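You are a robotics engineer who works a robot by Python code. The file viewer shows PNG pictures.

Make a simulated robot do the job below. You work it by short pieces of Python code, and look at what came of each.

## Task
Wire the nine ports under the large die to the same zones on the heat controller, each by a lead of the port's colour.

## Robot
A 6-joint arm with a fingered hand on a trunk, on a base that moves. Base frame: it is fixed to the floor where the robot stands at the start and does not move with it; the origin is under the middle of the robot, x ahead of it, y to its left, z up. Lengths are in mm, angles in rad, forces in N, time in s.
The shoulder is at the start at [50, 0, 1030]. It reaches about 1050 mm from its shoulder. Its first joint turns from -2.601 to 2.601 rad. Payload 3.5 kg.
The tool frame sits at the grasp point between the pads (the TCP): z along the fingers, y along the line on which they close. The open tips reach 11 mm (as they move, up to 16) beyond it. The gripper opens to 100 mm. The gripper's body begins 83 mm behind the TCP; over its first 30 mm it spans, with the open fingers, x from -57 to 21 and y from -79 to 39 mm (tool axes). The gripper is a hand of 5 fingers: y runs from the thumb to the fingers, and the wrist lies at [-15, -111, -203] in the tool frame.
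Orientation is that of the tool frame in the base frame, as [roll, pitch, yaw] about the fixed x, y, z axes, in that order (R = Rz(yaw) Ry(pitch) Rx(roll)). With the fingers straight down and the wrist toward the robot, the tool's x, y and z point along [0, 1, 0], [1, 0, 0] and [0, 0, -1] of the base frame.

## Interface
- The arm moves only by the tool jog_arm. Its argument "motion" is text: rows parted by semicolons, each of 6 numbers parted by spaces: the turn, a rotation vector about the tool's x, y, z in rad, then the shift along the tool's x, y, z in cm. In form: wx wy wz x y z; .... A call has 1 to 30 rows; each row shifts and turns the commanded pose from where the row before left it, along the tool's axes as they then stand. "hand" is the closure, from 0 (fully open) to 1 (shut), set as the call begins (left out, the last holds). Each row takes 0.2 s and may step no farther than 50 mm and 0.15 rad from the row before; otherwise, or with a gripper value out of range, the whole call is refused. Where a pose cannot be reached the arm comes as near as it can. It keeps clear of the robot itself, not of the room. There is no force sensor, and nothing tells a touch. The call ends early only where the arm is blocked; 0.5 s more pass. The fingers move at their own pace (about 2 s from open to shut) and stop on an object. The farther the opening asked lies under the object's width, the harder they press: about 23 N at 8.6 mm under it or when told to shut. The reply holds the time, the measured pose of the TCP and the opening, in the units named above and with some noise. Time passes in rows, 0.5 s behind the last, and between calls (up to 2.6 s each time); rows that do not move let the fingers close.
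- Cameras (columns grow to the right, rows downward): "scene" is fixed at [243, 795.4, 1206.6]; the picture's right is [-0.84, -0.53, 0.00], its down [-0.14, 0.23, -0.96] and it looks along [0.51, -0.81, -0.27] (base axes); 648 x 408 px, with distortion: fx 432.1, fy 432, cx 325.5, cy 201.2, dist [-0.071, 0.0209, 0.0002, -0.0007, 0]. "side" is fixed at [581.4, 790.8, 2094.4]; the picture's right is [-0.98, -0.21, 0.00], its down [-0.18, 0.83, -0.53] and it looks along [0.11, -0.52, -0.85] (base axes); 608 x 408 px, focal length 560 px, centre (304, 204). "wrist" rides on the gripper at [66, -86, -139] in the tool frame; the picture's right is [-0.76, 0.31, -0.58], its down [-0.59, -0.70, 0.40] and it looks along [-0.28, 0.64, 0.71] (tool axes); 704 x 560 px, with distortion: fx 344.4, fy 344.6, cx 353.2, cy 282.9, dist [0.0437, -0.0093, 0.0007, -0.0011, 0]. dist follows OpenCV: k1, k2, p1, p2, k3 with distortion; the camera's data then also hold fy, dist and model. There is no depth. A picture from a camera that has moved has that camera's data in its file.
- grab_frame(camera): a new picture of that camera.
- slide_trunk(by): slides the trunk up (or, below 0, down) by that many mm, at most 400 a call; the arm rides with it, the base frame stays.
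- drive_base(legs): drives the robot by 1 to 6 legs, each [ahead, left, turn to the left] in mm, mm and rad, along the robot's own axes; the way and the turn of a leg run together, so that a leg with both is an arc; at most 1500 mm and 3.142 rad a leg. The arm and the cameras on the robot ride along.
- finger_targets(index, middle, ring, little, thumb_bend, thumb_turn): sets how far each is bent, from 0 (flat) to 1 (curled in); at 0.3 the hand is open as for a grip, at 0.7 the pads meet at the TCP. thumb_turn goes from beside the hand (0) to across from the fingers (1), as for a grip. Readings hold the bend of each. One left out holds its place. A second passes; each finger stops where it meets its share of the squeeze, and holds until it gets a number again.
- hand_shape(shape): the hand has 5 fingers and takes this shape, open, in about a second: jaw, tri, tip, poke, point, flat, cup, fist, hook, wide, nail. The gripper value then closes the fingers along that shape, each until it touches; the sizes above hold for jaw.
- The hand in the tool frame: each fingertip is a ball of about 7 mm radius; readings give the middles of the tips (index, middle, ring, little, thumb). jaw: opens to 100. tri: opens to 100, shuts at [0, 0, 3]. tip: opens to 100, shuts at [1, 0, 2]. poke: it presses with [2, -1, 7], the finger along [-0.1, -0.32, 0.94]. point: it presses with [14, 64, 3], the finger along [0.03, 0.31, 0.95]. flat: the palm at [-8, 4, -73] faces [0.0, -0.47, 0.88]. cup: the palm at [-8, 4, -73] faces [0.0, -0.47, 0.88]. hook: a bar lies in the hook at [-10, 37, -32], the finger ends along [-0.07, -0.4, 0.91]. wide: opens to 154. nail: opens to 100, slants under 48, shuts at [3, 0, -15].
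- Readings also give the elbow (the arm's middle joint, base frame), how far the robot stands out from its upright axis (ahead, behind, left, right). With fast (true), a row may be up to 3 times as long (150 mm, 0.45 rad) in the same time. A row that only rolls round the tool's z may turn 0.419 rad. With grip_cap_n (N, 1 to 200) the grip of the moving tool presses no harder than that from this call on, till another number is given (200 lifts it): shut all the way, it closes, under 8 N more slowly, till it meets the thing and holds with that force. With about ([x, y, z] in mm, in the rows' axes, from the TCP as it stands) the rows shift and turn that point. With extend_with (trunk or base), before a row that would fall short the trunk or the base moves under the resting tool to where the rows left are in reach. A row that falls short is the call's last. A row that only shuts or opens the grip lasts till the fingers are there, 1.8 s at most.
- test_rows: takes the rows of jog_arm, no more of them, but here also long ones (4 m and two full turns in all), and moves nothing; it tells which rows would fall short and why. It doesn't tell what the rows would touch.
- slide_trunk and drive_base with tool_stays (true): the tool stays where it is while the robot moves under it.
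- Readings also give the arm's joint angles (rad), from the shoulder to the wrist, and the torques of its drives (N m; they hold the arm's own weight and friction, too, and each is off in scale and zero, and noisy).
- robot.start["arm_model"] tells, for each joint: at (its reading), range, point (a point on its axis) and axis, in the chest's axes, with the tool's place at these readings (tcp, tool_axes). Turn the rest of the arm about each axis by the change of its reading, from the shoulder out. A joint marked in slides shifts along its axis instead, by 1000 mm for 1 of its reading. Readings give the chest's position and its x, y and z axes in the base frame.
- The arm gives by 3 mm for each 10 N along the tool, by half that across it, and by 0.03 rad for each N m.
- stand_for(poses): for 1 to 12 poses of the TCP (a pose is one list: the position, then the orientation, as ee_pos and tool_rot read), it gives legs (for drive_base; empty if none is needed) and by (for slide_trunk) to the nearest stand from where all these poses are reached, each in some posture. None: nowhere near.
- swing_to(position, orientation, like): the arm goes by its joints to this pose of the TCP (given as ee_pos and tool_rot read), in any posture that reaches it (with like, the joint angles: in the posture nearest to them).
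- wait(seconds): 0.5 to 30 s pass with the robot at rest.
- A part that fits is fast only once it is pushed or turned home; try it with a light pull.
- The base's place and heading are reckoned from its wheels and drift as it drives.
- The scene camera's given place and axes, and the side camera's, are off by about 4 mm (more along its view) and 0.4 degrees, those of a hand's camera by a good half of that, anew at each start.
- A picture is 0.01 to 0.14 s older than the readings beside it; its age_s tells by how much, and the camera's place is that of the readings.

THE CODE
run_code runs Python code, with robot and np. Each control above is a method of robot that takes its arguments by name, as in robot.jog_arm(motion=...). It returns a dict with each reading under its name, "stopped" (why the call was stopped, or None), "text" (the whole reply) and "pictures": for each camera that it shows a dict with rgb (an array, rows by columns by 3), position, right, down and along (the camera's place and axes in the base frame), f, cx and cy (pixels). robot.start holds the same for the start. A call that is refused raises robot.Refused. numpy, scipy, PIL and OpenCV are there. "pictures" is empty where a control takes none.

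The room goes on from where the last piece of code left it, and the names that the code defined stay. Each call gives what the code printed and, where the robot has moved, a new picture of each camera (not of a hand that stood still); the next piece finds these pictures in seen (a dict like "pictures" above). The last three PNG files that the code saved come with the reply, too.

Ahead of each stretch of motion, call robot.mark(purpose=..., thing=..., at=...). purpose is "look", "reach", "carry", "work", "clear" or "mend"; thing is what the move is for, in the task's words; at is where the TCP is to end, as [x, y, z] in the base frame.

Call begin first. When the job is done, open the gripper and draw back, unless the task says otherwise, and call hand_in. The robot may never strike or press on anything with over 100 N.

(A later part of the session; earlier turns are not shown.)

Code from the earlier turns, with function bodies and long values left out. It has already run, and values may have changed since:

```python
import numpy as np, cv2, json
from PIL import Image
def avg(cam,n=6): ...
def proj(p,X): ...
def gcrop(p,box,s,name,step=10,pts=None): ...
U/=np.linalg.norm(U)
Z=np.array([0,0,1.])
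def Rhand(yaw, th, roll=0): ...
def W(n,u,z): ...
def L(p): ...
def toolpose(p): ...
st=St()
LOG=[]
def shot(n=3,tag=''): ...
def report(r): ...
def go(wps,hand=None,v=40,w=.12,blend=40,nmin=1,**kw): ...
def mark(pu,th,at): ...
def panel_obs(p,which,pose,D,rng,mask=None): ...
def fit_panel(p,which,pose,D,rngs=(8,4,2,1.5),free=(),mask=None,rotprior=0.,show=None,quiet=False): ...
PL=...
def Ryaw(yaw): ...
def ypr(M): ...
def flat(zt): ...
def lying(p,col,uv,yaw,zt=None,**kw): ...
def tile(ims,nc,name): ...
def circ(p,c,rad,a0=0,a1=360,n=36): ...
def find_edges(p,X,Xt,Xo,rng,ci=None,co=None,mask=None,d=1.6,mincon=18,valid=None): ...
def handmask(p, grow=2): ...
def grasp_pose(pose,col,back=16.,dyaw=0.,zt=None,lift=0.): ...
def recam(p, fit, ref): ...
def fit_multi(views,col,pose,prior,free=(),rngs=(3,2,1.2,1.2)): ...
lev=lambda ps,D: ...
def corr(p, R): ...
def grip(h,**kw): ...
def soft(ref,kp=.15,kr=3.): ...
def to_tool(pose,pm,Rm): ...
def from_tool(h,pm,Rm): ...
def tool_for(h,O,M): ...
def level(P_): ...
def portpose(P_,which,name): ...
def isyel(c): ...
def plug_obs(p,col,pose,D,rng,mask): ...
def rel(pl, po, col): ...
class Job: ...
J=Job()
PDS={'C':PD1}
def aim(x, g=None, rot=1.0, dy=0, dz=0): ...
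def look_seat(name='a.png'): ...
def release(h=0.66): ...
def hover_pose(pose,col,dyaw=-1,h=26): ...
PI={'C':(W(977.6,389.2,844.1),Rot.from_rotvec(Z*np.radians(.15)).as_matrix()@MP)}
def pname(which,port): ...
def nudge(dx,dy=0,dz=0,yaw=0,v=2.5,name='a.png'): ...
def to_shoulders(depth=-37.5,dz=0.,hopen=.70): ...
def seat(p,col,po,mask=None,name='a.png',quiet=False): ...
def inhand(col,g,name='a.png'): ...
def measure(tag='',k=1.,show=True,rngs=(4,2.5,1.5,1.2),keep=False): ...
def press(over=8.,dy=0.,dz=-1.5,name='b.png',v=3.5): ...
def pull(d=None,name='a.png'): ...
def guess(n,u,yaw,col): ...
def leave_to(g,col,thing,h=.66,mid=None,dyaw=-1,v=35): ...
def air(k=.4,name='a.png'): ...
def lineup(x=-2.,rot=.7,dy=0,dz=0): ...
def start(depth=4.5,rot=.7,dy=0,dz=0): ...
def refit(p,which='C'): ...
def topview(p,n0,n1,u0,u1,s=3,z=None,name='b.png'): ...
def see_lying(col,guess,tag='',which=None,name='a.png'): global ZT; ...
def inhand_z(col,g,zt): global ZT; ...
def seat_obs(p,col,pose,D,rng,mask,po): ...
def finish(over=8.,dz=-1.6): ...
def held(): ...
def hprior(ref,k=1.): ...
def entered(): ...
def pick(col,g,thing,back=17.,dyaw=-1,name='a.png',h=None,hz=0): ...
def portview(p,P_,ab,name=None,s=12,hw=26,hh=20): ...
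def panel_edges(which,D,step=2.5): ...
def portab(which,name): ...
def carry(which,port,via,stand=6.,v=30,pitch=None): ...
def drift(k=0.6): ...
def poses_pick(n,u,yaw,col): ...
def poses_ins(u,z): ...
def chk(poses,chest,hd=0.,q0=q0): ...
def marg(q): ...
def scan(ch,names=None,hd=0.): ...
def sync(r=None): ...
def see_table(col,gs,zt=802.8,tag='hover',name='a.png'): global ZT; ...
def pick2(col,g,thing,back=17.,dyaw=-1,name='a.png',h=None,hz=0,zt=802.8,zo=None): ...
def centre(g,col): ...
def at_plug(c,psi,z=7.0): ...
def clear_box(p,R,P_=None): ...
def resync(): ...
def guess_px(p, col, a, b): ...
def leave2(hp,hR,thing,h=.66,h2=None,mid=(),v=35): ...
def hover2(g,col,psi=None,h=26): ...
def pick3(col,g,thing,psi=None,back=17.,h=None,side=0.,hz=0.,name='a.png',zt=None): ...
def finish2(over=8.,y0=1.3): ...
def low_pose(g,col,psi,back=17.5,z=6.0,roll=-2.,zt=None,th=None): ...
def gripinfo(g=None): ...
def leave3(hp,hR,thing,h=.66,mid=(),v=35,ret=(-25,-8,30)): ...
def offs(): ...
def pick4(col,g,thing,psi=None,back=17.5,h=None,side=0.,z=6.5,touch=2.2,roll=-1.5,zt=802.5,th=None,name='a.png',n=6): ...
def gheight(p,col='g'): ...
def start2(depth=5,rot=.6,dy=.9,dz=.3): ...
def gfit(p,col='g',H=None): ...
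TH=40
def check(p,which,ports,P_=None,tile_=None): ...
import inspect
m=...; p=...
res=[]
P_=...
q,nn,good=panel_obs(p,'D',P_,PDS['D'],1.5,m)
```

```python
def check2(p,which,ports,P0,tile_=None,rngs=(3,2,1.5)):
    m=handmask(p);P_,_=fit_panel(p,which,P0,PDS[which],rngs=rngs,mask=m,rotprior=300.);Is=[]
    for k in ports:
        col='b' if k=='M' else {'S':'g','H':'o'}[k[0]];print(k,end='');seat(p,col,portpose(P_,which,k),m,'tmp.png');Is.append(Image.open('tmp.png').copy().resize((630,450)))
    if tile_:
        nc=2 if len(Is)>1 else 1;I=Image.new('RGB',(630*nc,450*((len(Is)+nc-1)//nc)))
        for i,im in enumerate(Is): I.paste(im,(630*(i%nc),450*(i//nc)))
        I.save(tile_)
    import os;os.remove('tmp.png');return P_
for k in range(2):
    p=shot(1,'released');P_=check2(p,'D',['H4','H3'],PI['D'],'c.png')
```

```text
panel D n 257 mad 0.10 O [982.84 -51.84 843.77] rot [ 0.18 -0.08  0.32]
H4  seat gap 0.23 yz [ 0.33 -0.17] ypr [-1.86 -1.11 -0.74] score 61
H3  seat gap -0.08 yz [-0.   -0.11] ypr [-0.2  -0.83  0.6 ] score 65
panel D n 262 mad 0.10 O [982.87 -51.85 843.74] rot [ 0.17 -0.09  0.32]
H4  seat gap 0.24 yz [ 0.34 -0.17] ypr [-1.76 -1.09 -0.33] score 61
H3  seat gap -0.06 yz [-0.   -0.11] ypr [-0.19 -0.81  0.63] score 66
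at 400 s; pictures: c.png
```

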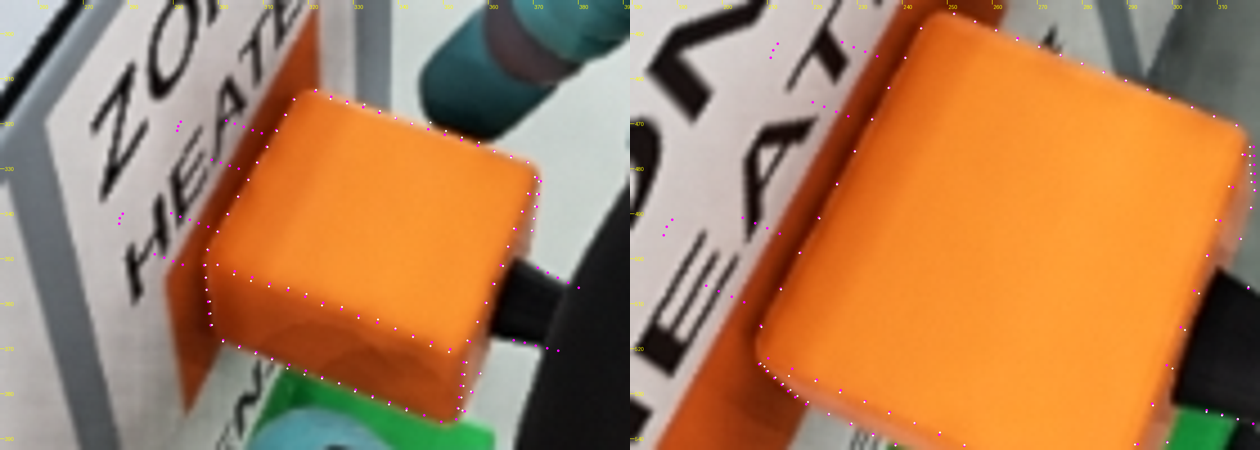

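```python
fin=W(720,-330,1010);fR=Rhand(-10,TH)
print(clear_box(fin,fR))
mark('clear',J.name,fin)
go([(st.p+W(-27,-3,30),st.R),(st.p+W(-70,-3,58),st.R)],v=30,blend=25)
p=shot(1,'leaving');P_=check2(p,'D',['H4'],PI['D'],'b.png',rngs=(5,3,2,1.5))
go([(fin,fR)],hand=0.,v=35)
ps=avg('side');topview(ps,540,1000,-480,420,s=1.8,z=802.8,name='c.png')
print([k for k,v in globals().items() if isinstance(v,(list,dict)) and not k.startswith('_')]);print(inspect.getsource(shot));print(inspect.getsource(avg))
```

```text
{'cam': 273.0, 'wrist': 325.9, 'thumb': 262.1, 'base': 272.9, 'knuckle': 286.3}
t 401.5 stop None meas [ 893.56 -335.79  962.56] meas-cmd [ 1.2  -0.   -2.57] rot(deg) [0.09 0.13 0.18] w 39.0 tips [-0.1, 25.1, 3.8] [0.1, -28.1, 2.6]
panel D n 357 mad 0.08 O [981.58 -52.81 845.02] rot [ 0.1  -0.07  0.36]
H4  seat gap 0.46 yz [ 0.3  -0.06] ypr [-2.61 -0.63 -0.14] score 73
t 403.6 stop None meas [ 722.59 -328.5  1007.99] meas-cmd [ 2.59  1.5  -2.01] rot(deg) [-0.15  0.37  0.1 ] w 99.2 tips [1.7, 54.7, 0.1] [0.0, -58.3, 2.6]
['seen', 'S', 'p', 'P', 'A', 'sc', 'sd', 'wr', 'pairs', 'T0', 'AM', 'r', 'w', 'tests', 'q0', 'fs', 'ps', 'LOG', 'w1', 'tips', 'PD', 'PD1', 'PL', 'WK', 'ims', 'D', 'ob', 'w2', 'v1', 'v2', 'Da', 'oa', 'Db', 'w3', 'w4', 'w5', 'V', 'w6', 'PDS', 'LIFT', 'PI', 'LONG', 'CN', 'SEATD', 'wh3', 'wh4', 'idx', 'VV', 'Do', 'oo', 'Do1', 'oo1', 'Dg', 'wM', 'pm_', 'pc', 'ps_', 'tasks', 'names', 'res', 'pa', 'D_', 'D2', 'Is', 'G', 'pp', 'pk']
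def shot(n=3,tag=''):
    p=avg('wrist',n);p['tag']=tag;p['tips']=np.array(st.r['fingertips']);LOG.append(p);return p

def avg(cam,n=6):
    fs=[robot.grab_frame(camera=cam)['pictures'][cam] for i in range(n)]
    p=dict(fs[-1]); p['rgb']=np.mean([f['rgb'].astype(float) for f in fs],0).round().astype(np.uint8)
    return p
at 404 s; pictures: scene, wrist, side, b.png, c.png
```

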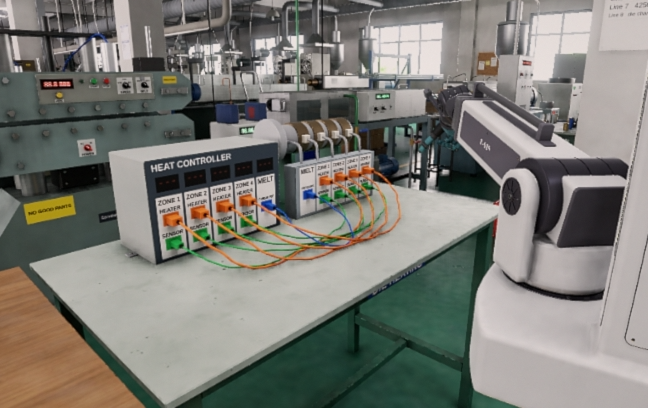

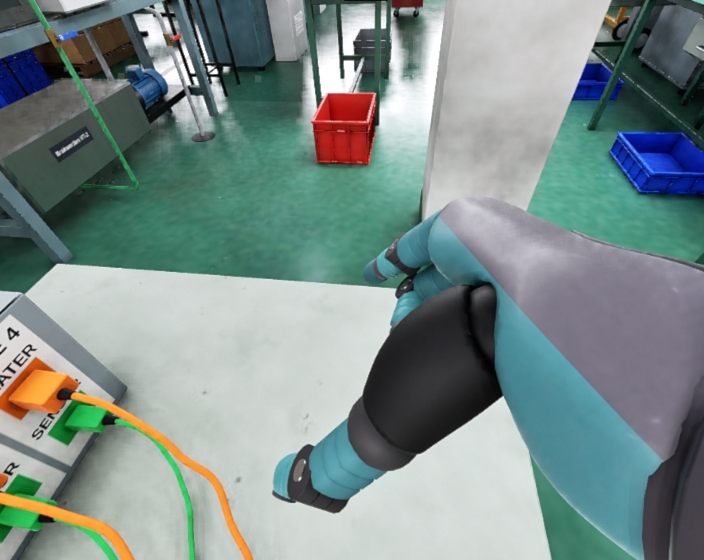

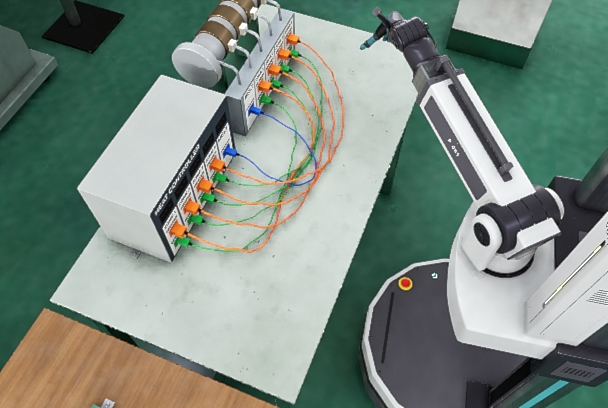

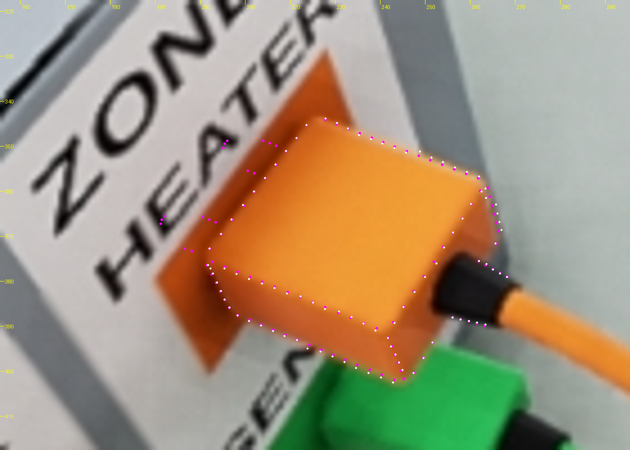

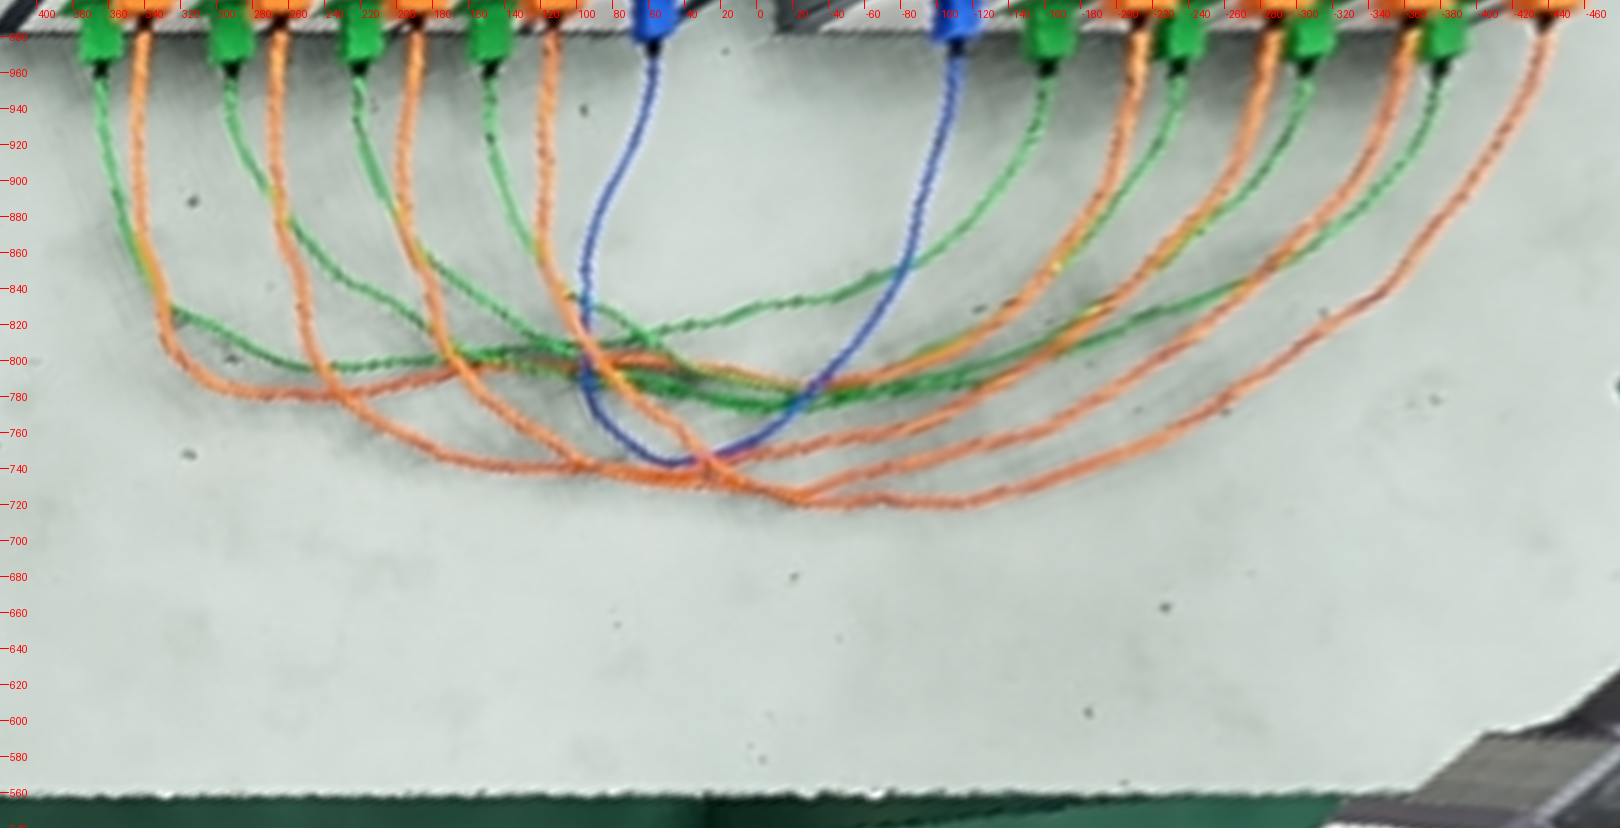

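```python
pA=shot(8,'final');PA=check2(pA,'D',['H4','S4'],PI['D'],'b.png',rngs=(5,3,2,1.5))
sA=avg('side',12);cA=avg('scene',12)
r=robot.wait(seconds=8);report(r)
pB=shot(8,'final2');PB=check2(pB,'D',['H4','S4'],PI['D'],'a.png',rngs=(5,3,2,1.5))
a=pA['rgb'][330:460,0:140].astype(float);b=pB['rgb'][330:460,0:140].astype(float)
d=np.clip(128+4*(b*a.mean()/b.mean()-a),0,255)
Image.fromarray(np.hstack([a,b,d]).astype(np.uint8)).resize((420*4,130*4),Image.BICUBIC).save('c.png')
```

```text
panel D n 225 mad 0.06 O [983.24 -51.38 845.63] rot [ 0.08 -0.03  0.39]
H4  seat gap -0.02 yz [ 0.13 -0.01] ypr [-3.18 -1.52 -0.22] score 73
S4  seat gap 0.35 yz [-0.25  0.09] ypr [ 1.02 -0.95  0.3 ] score 68
t 411.6 stop None meas [ 722.41 -328.43 1008.09] meas-cmd [ 2.41  1.57 -1.91] rot(deg) [-0.15  0.39  0.1 ] w 99.2 tips [1.7, 54.7, 0.1] [0.0, -58.3, 2.6]
panel D n 224 mad 0.04 O [983.36 -51.56 845.7 ] rot [ 0.09 -0.01  0.38]
H4  seat gap -0.06 yz [ 0.13 -0.02] ypr [-3.18 -1.49 -0.21] score 74
S4  seat gap 0.30 yz [-0.26  0.09] ypr [ 1.15 -0.88  0.38] score 68
at 412 s; pictures: scene, wrist, side, b.png, a.png, c.png
```

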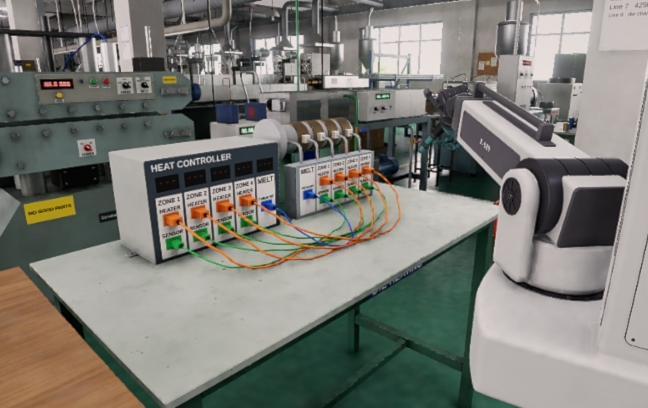

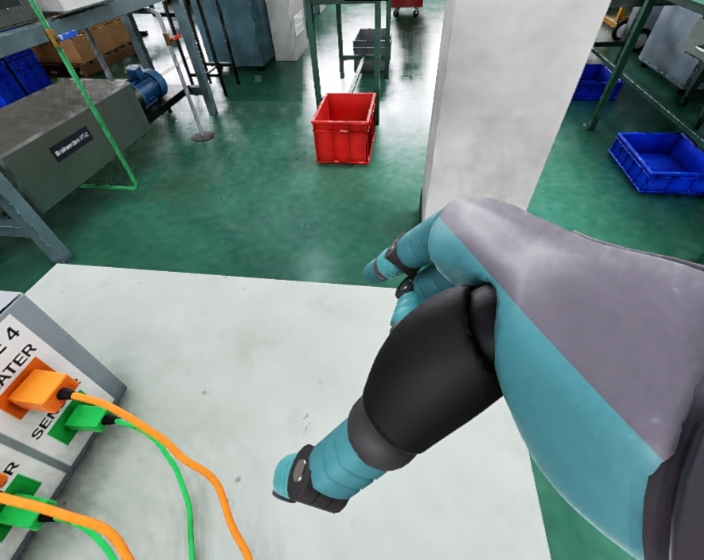

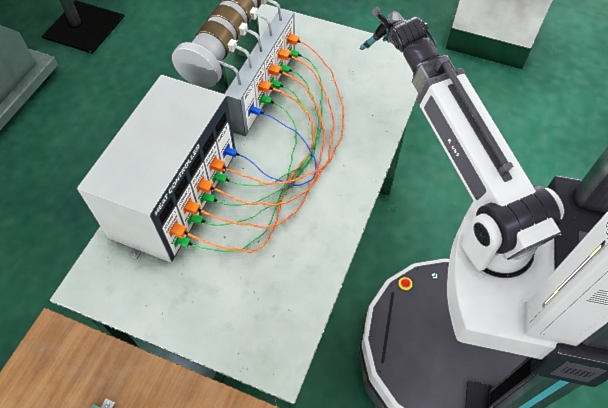

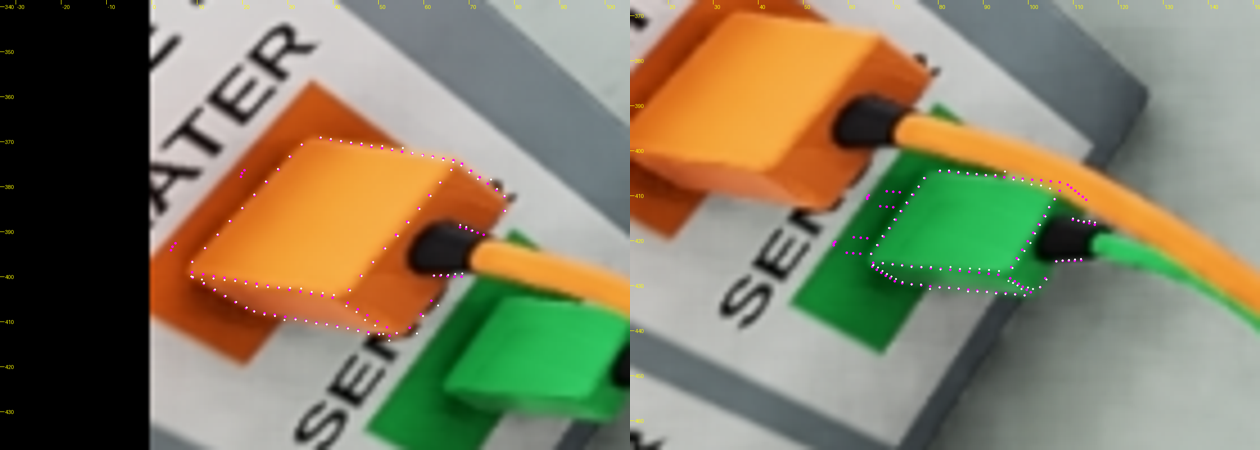

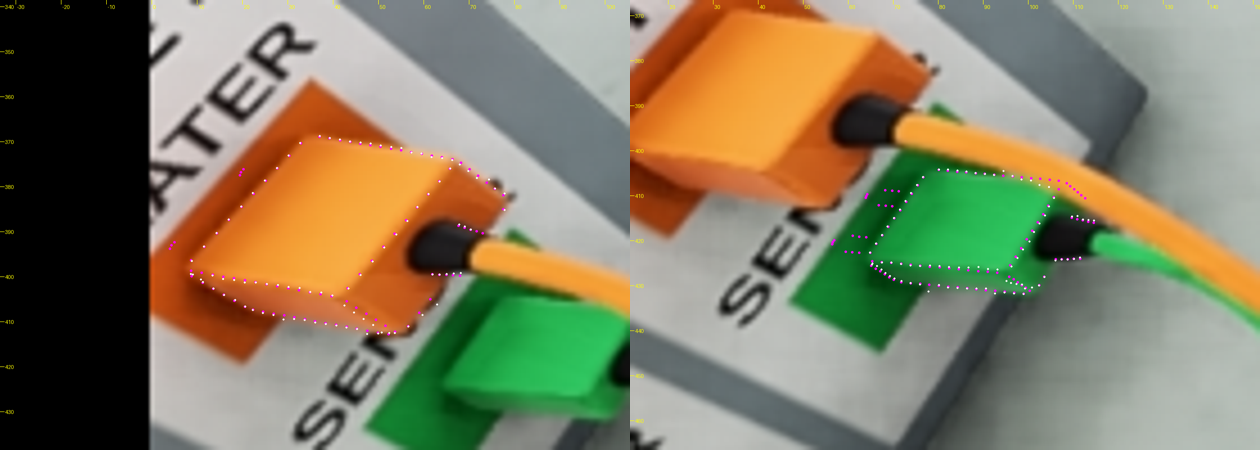

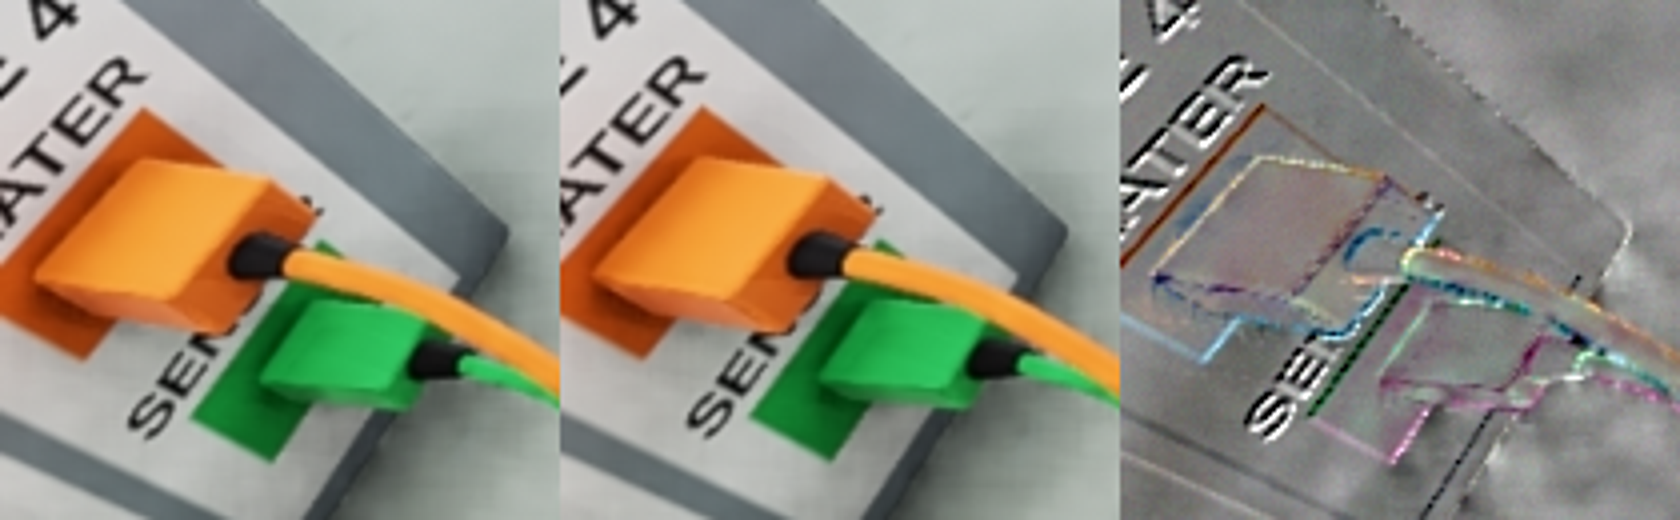

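```python
print([(i,q_['tag'],np.round(L(toolpose(q_)[0])).astype(int).tolist()) for i,q_ in enumerate(LOG)][-45:])
pl=[q_ for q_ in LOG if q_['tag']=='leaving'][-1]
P_=check2(pl,'D',['H4','H3','S4','S3'],PI['D'],'c.png',rngs=(5,3,2,1.5))
Image.fromarray(pl['rgb']).resize((1408,1120),Image.BICUBIC).save('a.png')
```

```text
[(128, 'seat', [967, -332, 845]), (129, 'hover', [751, -390, 837]), (130, 'closed', [750, -398, 814]), (131, '', [943, -197, 903]), (132, '', [948, -193, 903]), (133, '', [955, -194, 905]), (134, 'seat', [968, -192, 904]), (135, 'seat', [965, -194, 904]), (136, 'seat', [964, -193, 903]), (137, 'hover', [732, -252, 839]), (138, 'closed', [731, -256, 811]), (139, '', [942, -50, 873]), (140, '', [951, -52, 874]), (141, 'seat', [963, -51, 874]), (142, 'seat', [962, -51, 872]), (143, 'seat', [964, -191, 904]), (144, 'seat', [965, -194, 905]), (145, 'seat', [965, -193, 903]), (146, 'hover', [686, -312, 838]), (147, 'closed', [686, -314, 813]), (148, '', [942, -263, 904]), (149, '', [951, -261, 906]), (150, '', [954, -262, 905]), (151, 'seat', [966, -262, 905]), (152, 'seat', [964, -261, 904]), (153, 'hover', [608, -318, 839]), (154, 'closed', [610, -326, 812]), (155, '', [946, -332, 897]), (156, '', [946, -332, 897]), (157, '', [948, -331, 902]), (158, '', [955, -332, 904]), (159, '', [956, -333, 904]), (160, '', [958, -330, 904]), (161, 'seat', [969, -330, 904]), (162, 'seat', [965, -331, 903]), (163, 'seat', [966, -332, 903]), (164, 'released', [963, -332, 901]), (165, 'released', [963, -332, 901]), (166, 'released', [963, -332, 901]), (167, 'released', [963, -332, 901]), (168, 'released', [963, -332, 901]), (169, 'released', [963, -332, 901]), (170, 'leaving', [894, -336, 963]), (171, 'final', [723, -329, 1008]), (172, 'final2', [722, -328, 1008])]
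panel D n 357 mad 0.08 O [981.58 -52.81 845.02] rot [ 0.1  -0.07  0.36]
H4  seat gap 0.46 yz [ 0.3  -0.06] ypr [-2.61 -0.63 -0.14] score 73
H3  seat gap 0.07 yz [0.19 0.06] ypr [-0.51 -0.83 -0.44] score 70
S4  seat gap 0.45 yz [-0.23  0.04] ypr [ 1.24 -0.36  0.58] score 61
S3  seat gap 0.30 yz [ 0.14 -0.01] ypr [-2.32 -0.61 -0.72] score 31
at 412 s; pictures: c.png, a.png
```

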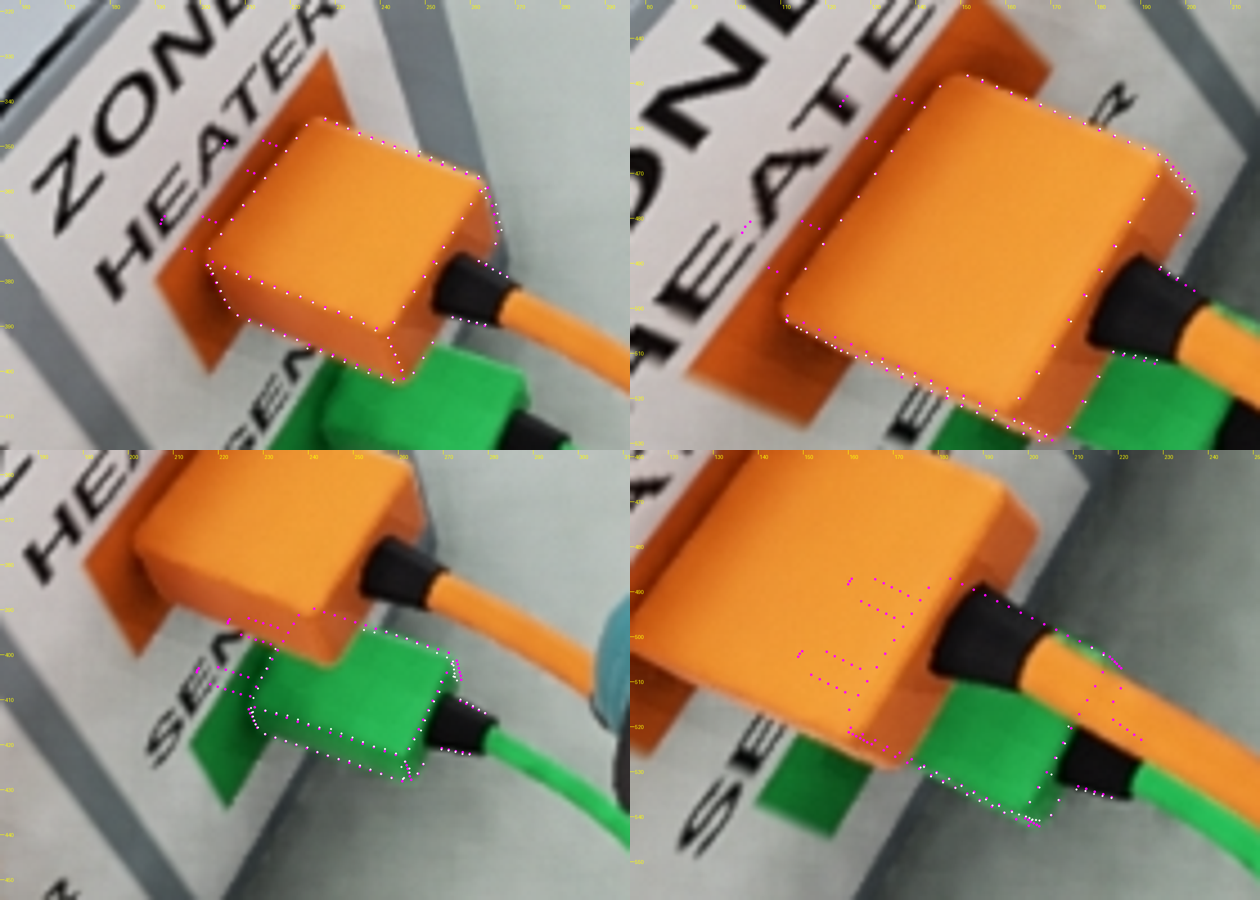

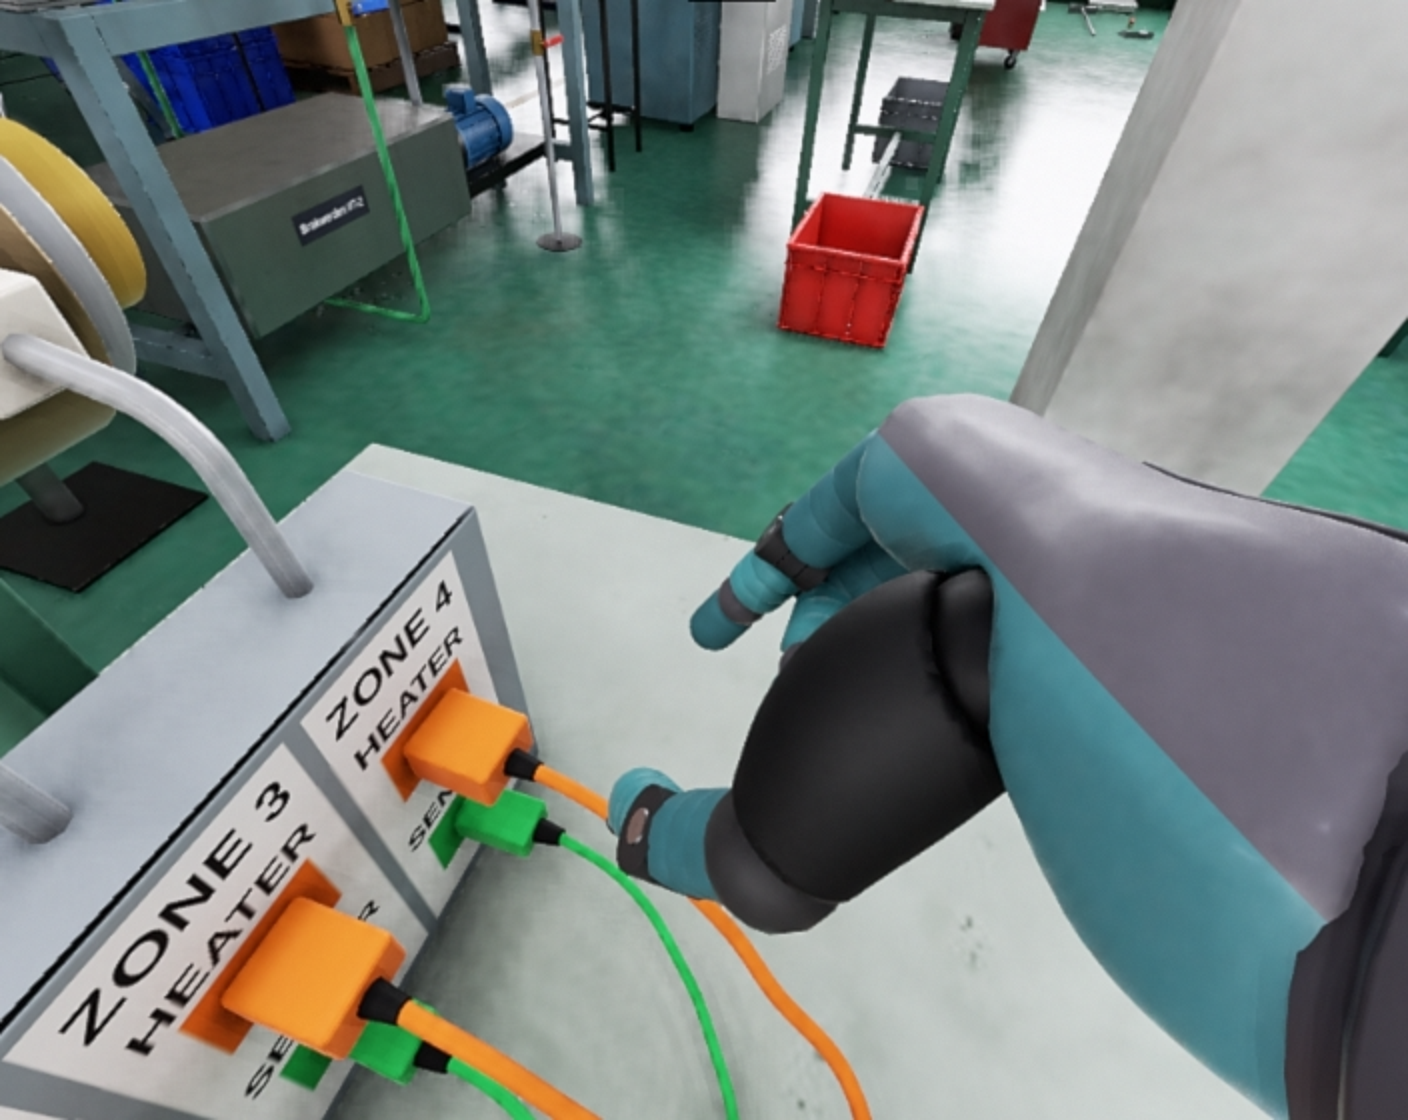

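```python
cB=avg('scene',16);sB=avg('side',16)
Image.fromarray(cB['rgb'][140:280,140:410]).resize((270*6,140*6),Image.LANCZOS).save('a.png')
Image.fromarray(sB['rgb'][15:270,150:360]).resize((210*5,255*5),Image.LANCZOS).save('b.png')
# offsets of each plug's colour blob from where a seated plug projects, along the plug's axis
import cv2
for cam,pp_ in(('scene',cB),('side',sB)):
  im=pp_['rgb'].astype(float)
  for which in('C','D'):
    out=[]
    for k in['H1','H2','H3','H4','S1','S2','S3','S4','M']:
        col='b' if k=='M' else {'S':'g','H':'o'}[k[0]]
        po=portpose(PI[which],which,k);c=po[0]-po[1][:,0]*(PL[col]['L']+4)
        uv=proj(pp_,np.array([c,c-po[1][:,0]]));x,y=uv[0]
        xs,ys=np.meshgrid(np.arange(int(x)-4,int(x)+6),np.arange(int(y)-4,int(y)+6))
        v=im[ys,xs].max(2);w=np.clip(np.percentile(v,35)-v,0,None)**2
        q=np.array([(w*xs).sum(),(w*ys).sum()])/w.sum();d=uv[1]-uv[0]
        out.append('%s %.1f'%(k,(q-uv[0])@d/(d@d)))
    print(cam,which,out)
```

```text
scene C ['H1 -4.6', 'H2 -3.2', 'H3 3.4', 'H4 1.6', 'S1 9.5', 'S2 -3.0', 'S3 6.9', 'S4 10.2', 'M 10.1']
scene D ['H1 4.7', 'H2 5.4', 'H3 7.6', 'H4 13.9', 'S1 1.8', 'S2 4.7', 'S3 5.9', 'S4 -1.4', 'M 0.6']
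side C ['H1 -0.2', 'H2 -0.2', 'H3 0.0', 'H4 -0.9', 'S1 -2.7', 'S2 -2.7', 'S3 -2.8', 'S4 -1.9', 'M -2.0']
side D ['H1 7.6', 'H2 8.4', 'H3 7.6', 'H4 1.5', 'S1 1.4', 'S2 -0.3', 'S3 0.7', 'S4 0.3', 'M 4.1']
at 412 s; pictures: a.png, b.png
```

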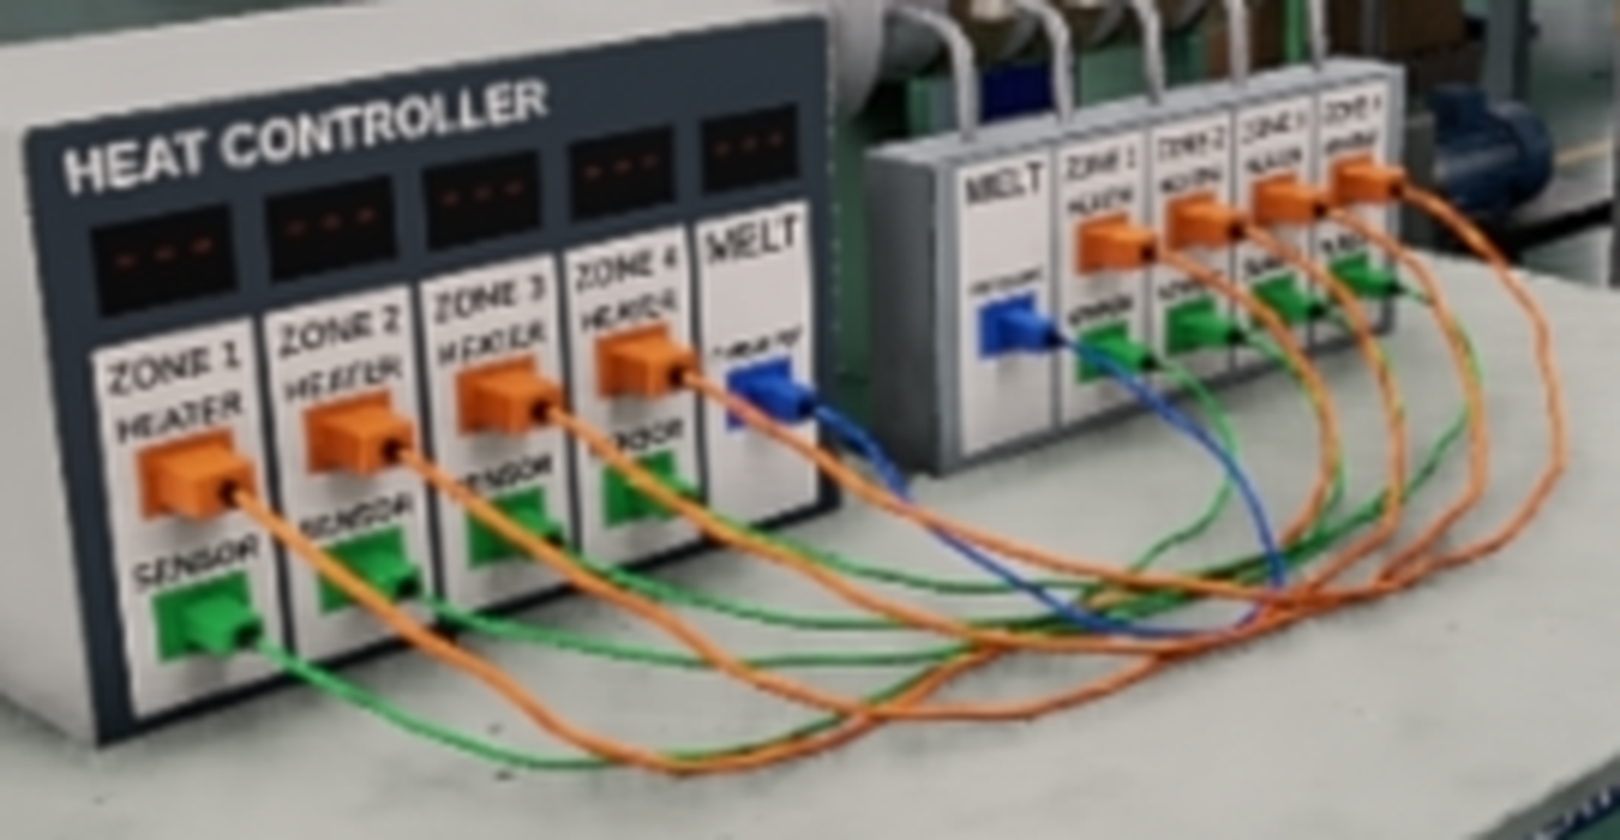

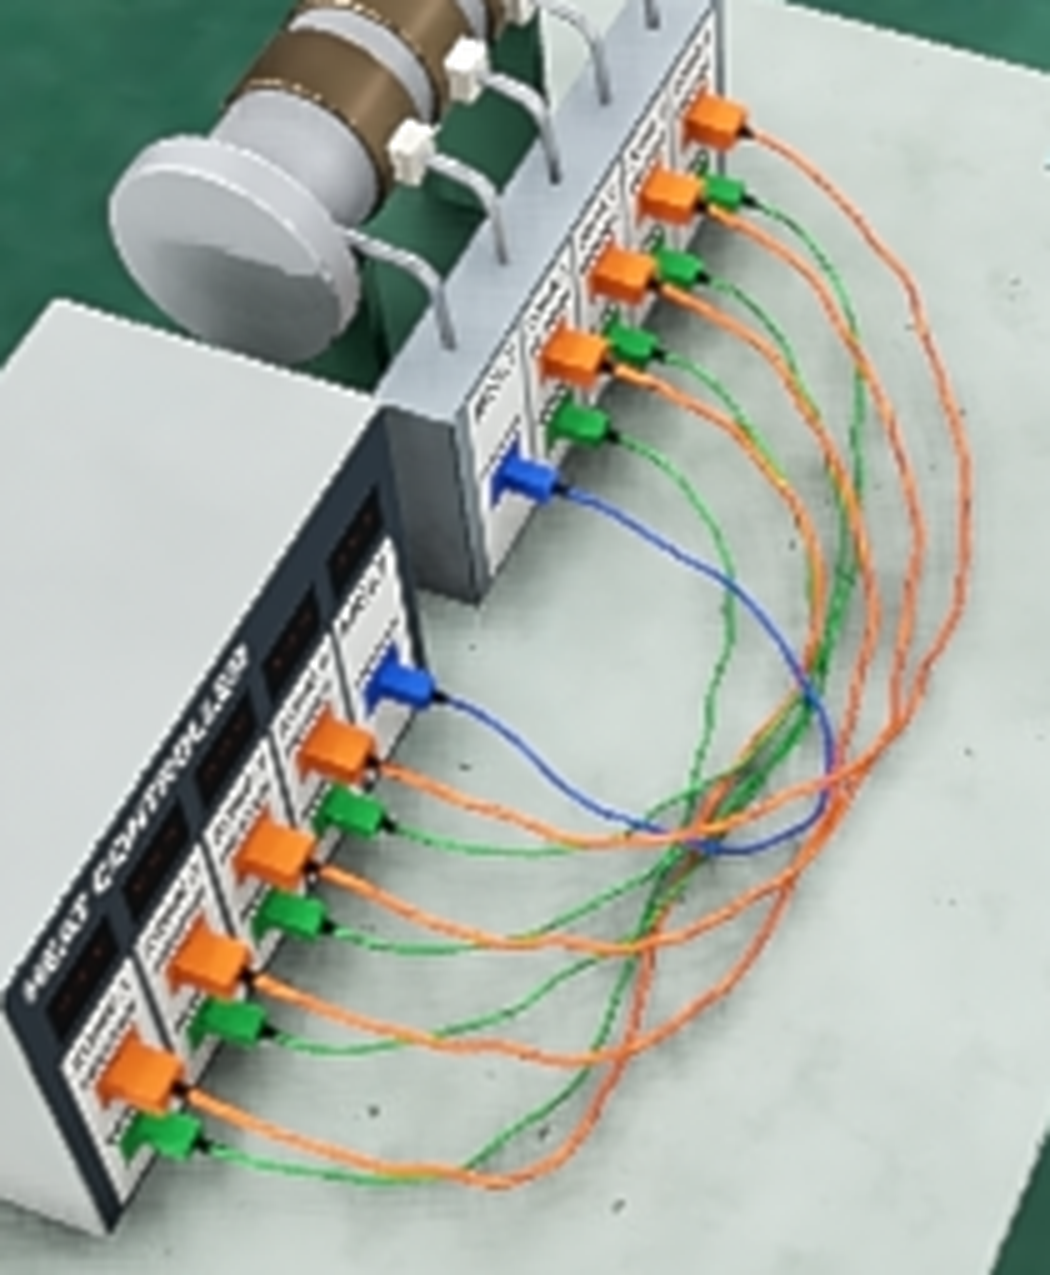

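```python
rows=[]
for keys in(['H1','H2','H3','H4'],['S1','S2','S3','S4'],['M']):
    col='b' if keys[0]=='M' else {'S':'g','H':'o'}[keys[0][0]]
    tiles=[];vals=[]
    for which in('C','D'):
        for k in keys:
            po=portpose(PI[which],which,k);D=PL[col]
            xs=np.arange(10,-60,-.25);ys=np.arange(22,-22,-.25);X,Y=np.meshgrid(xs,ys,indexing='ij')
            pts=po[0]+X[...,None]*po[1][:,0]+Y[...,None]*po[1][:,1]+po[1][:,2]*D['H']/2
            uv=proj(sB,pts.reshape(-1,3)).reshape(*X.shape,2).astype(np.float32)
            t=cv2.remap(sB['rgb'],uv[...,0],uv[...,1],cv2.INTER_CUBIC).copy()
            j=int((10+D['L'])/.25);t[j,::3]=(255,0,255);t[40,::3]=(255,0,255);tiles.append(t)
    r_=np.hstack(tiles);rows.append(np.pad(r_,((0,4),(0,176*8-r_.shape[1]),(0,0))))
Image.fromarray(np.vstack(rows)).save('a.png')
```

```text
at 412 s; pictures: a.png
```

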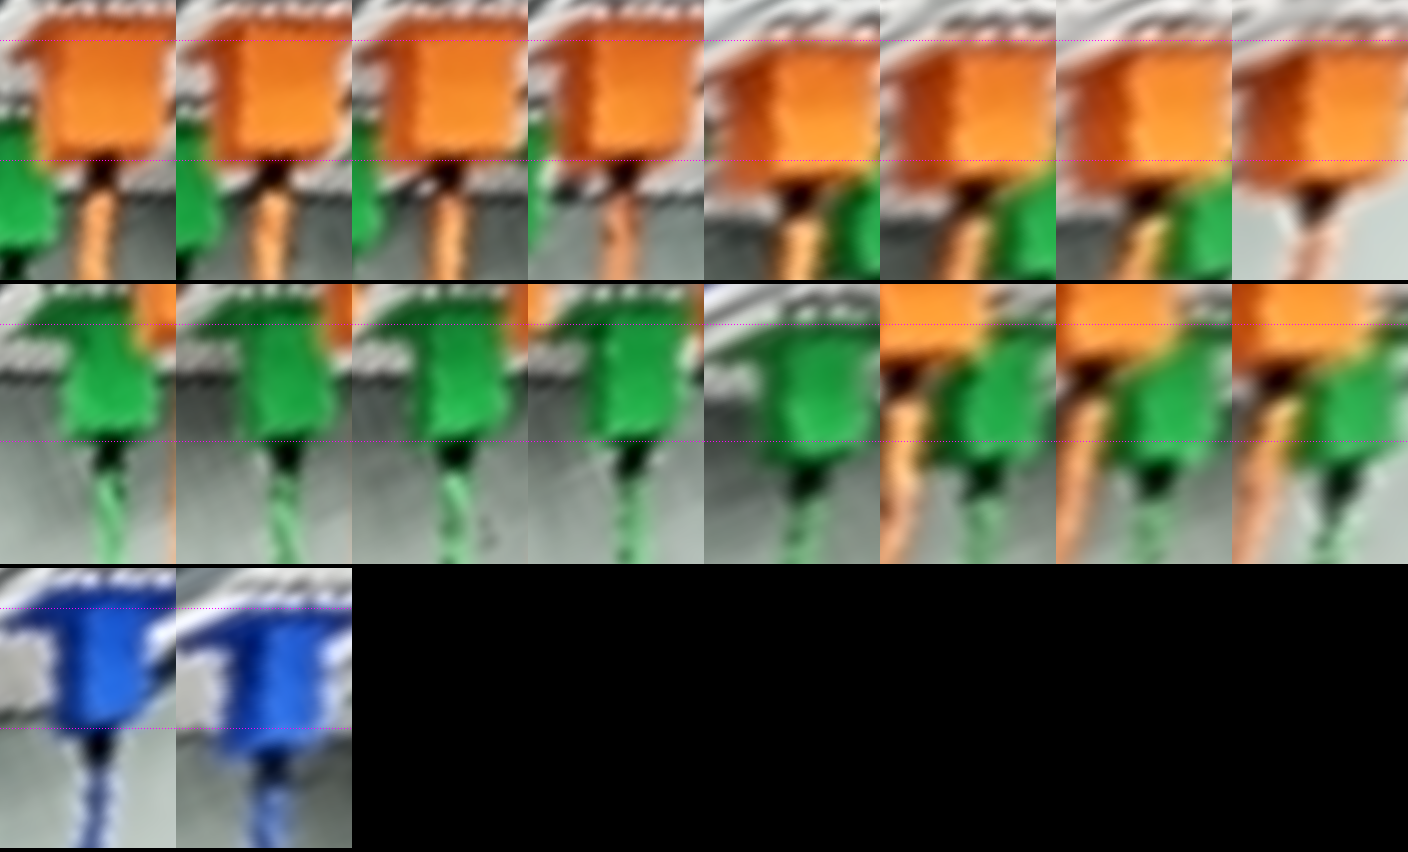

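Request:
hand_in()

```text
Handed in.
```

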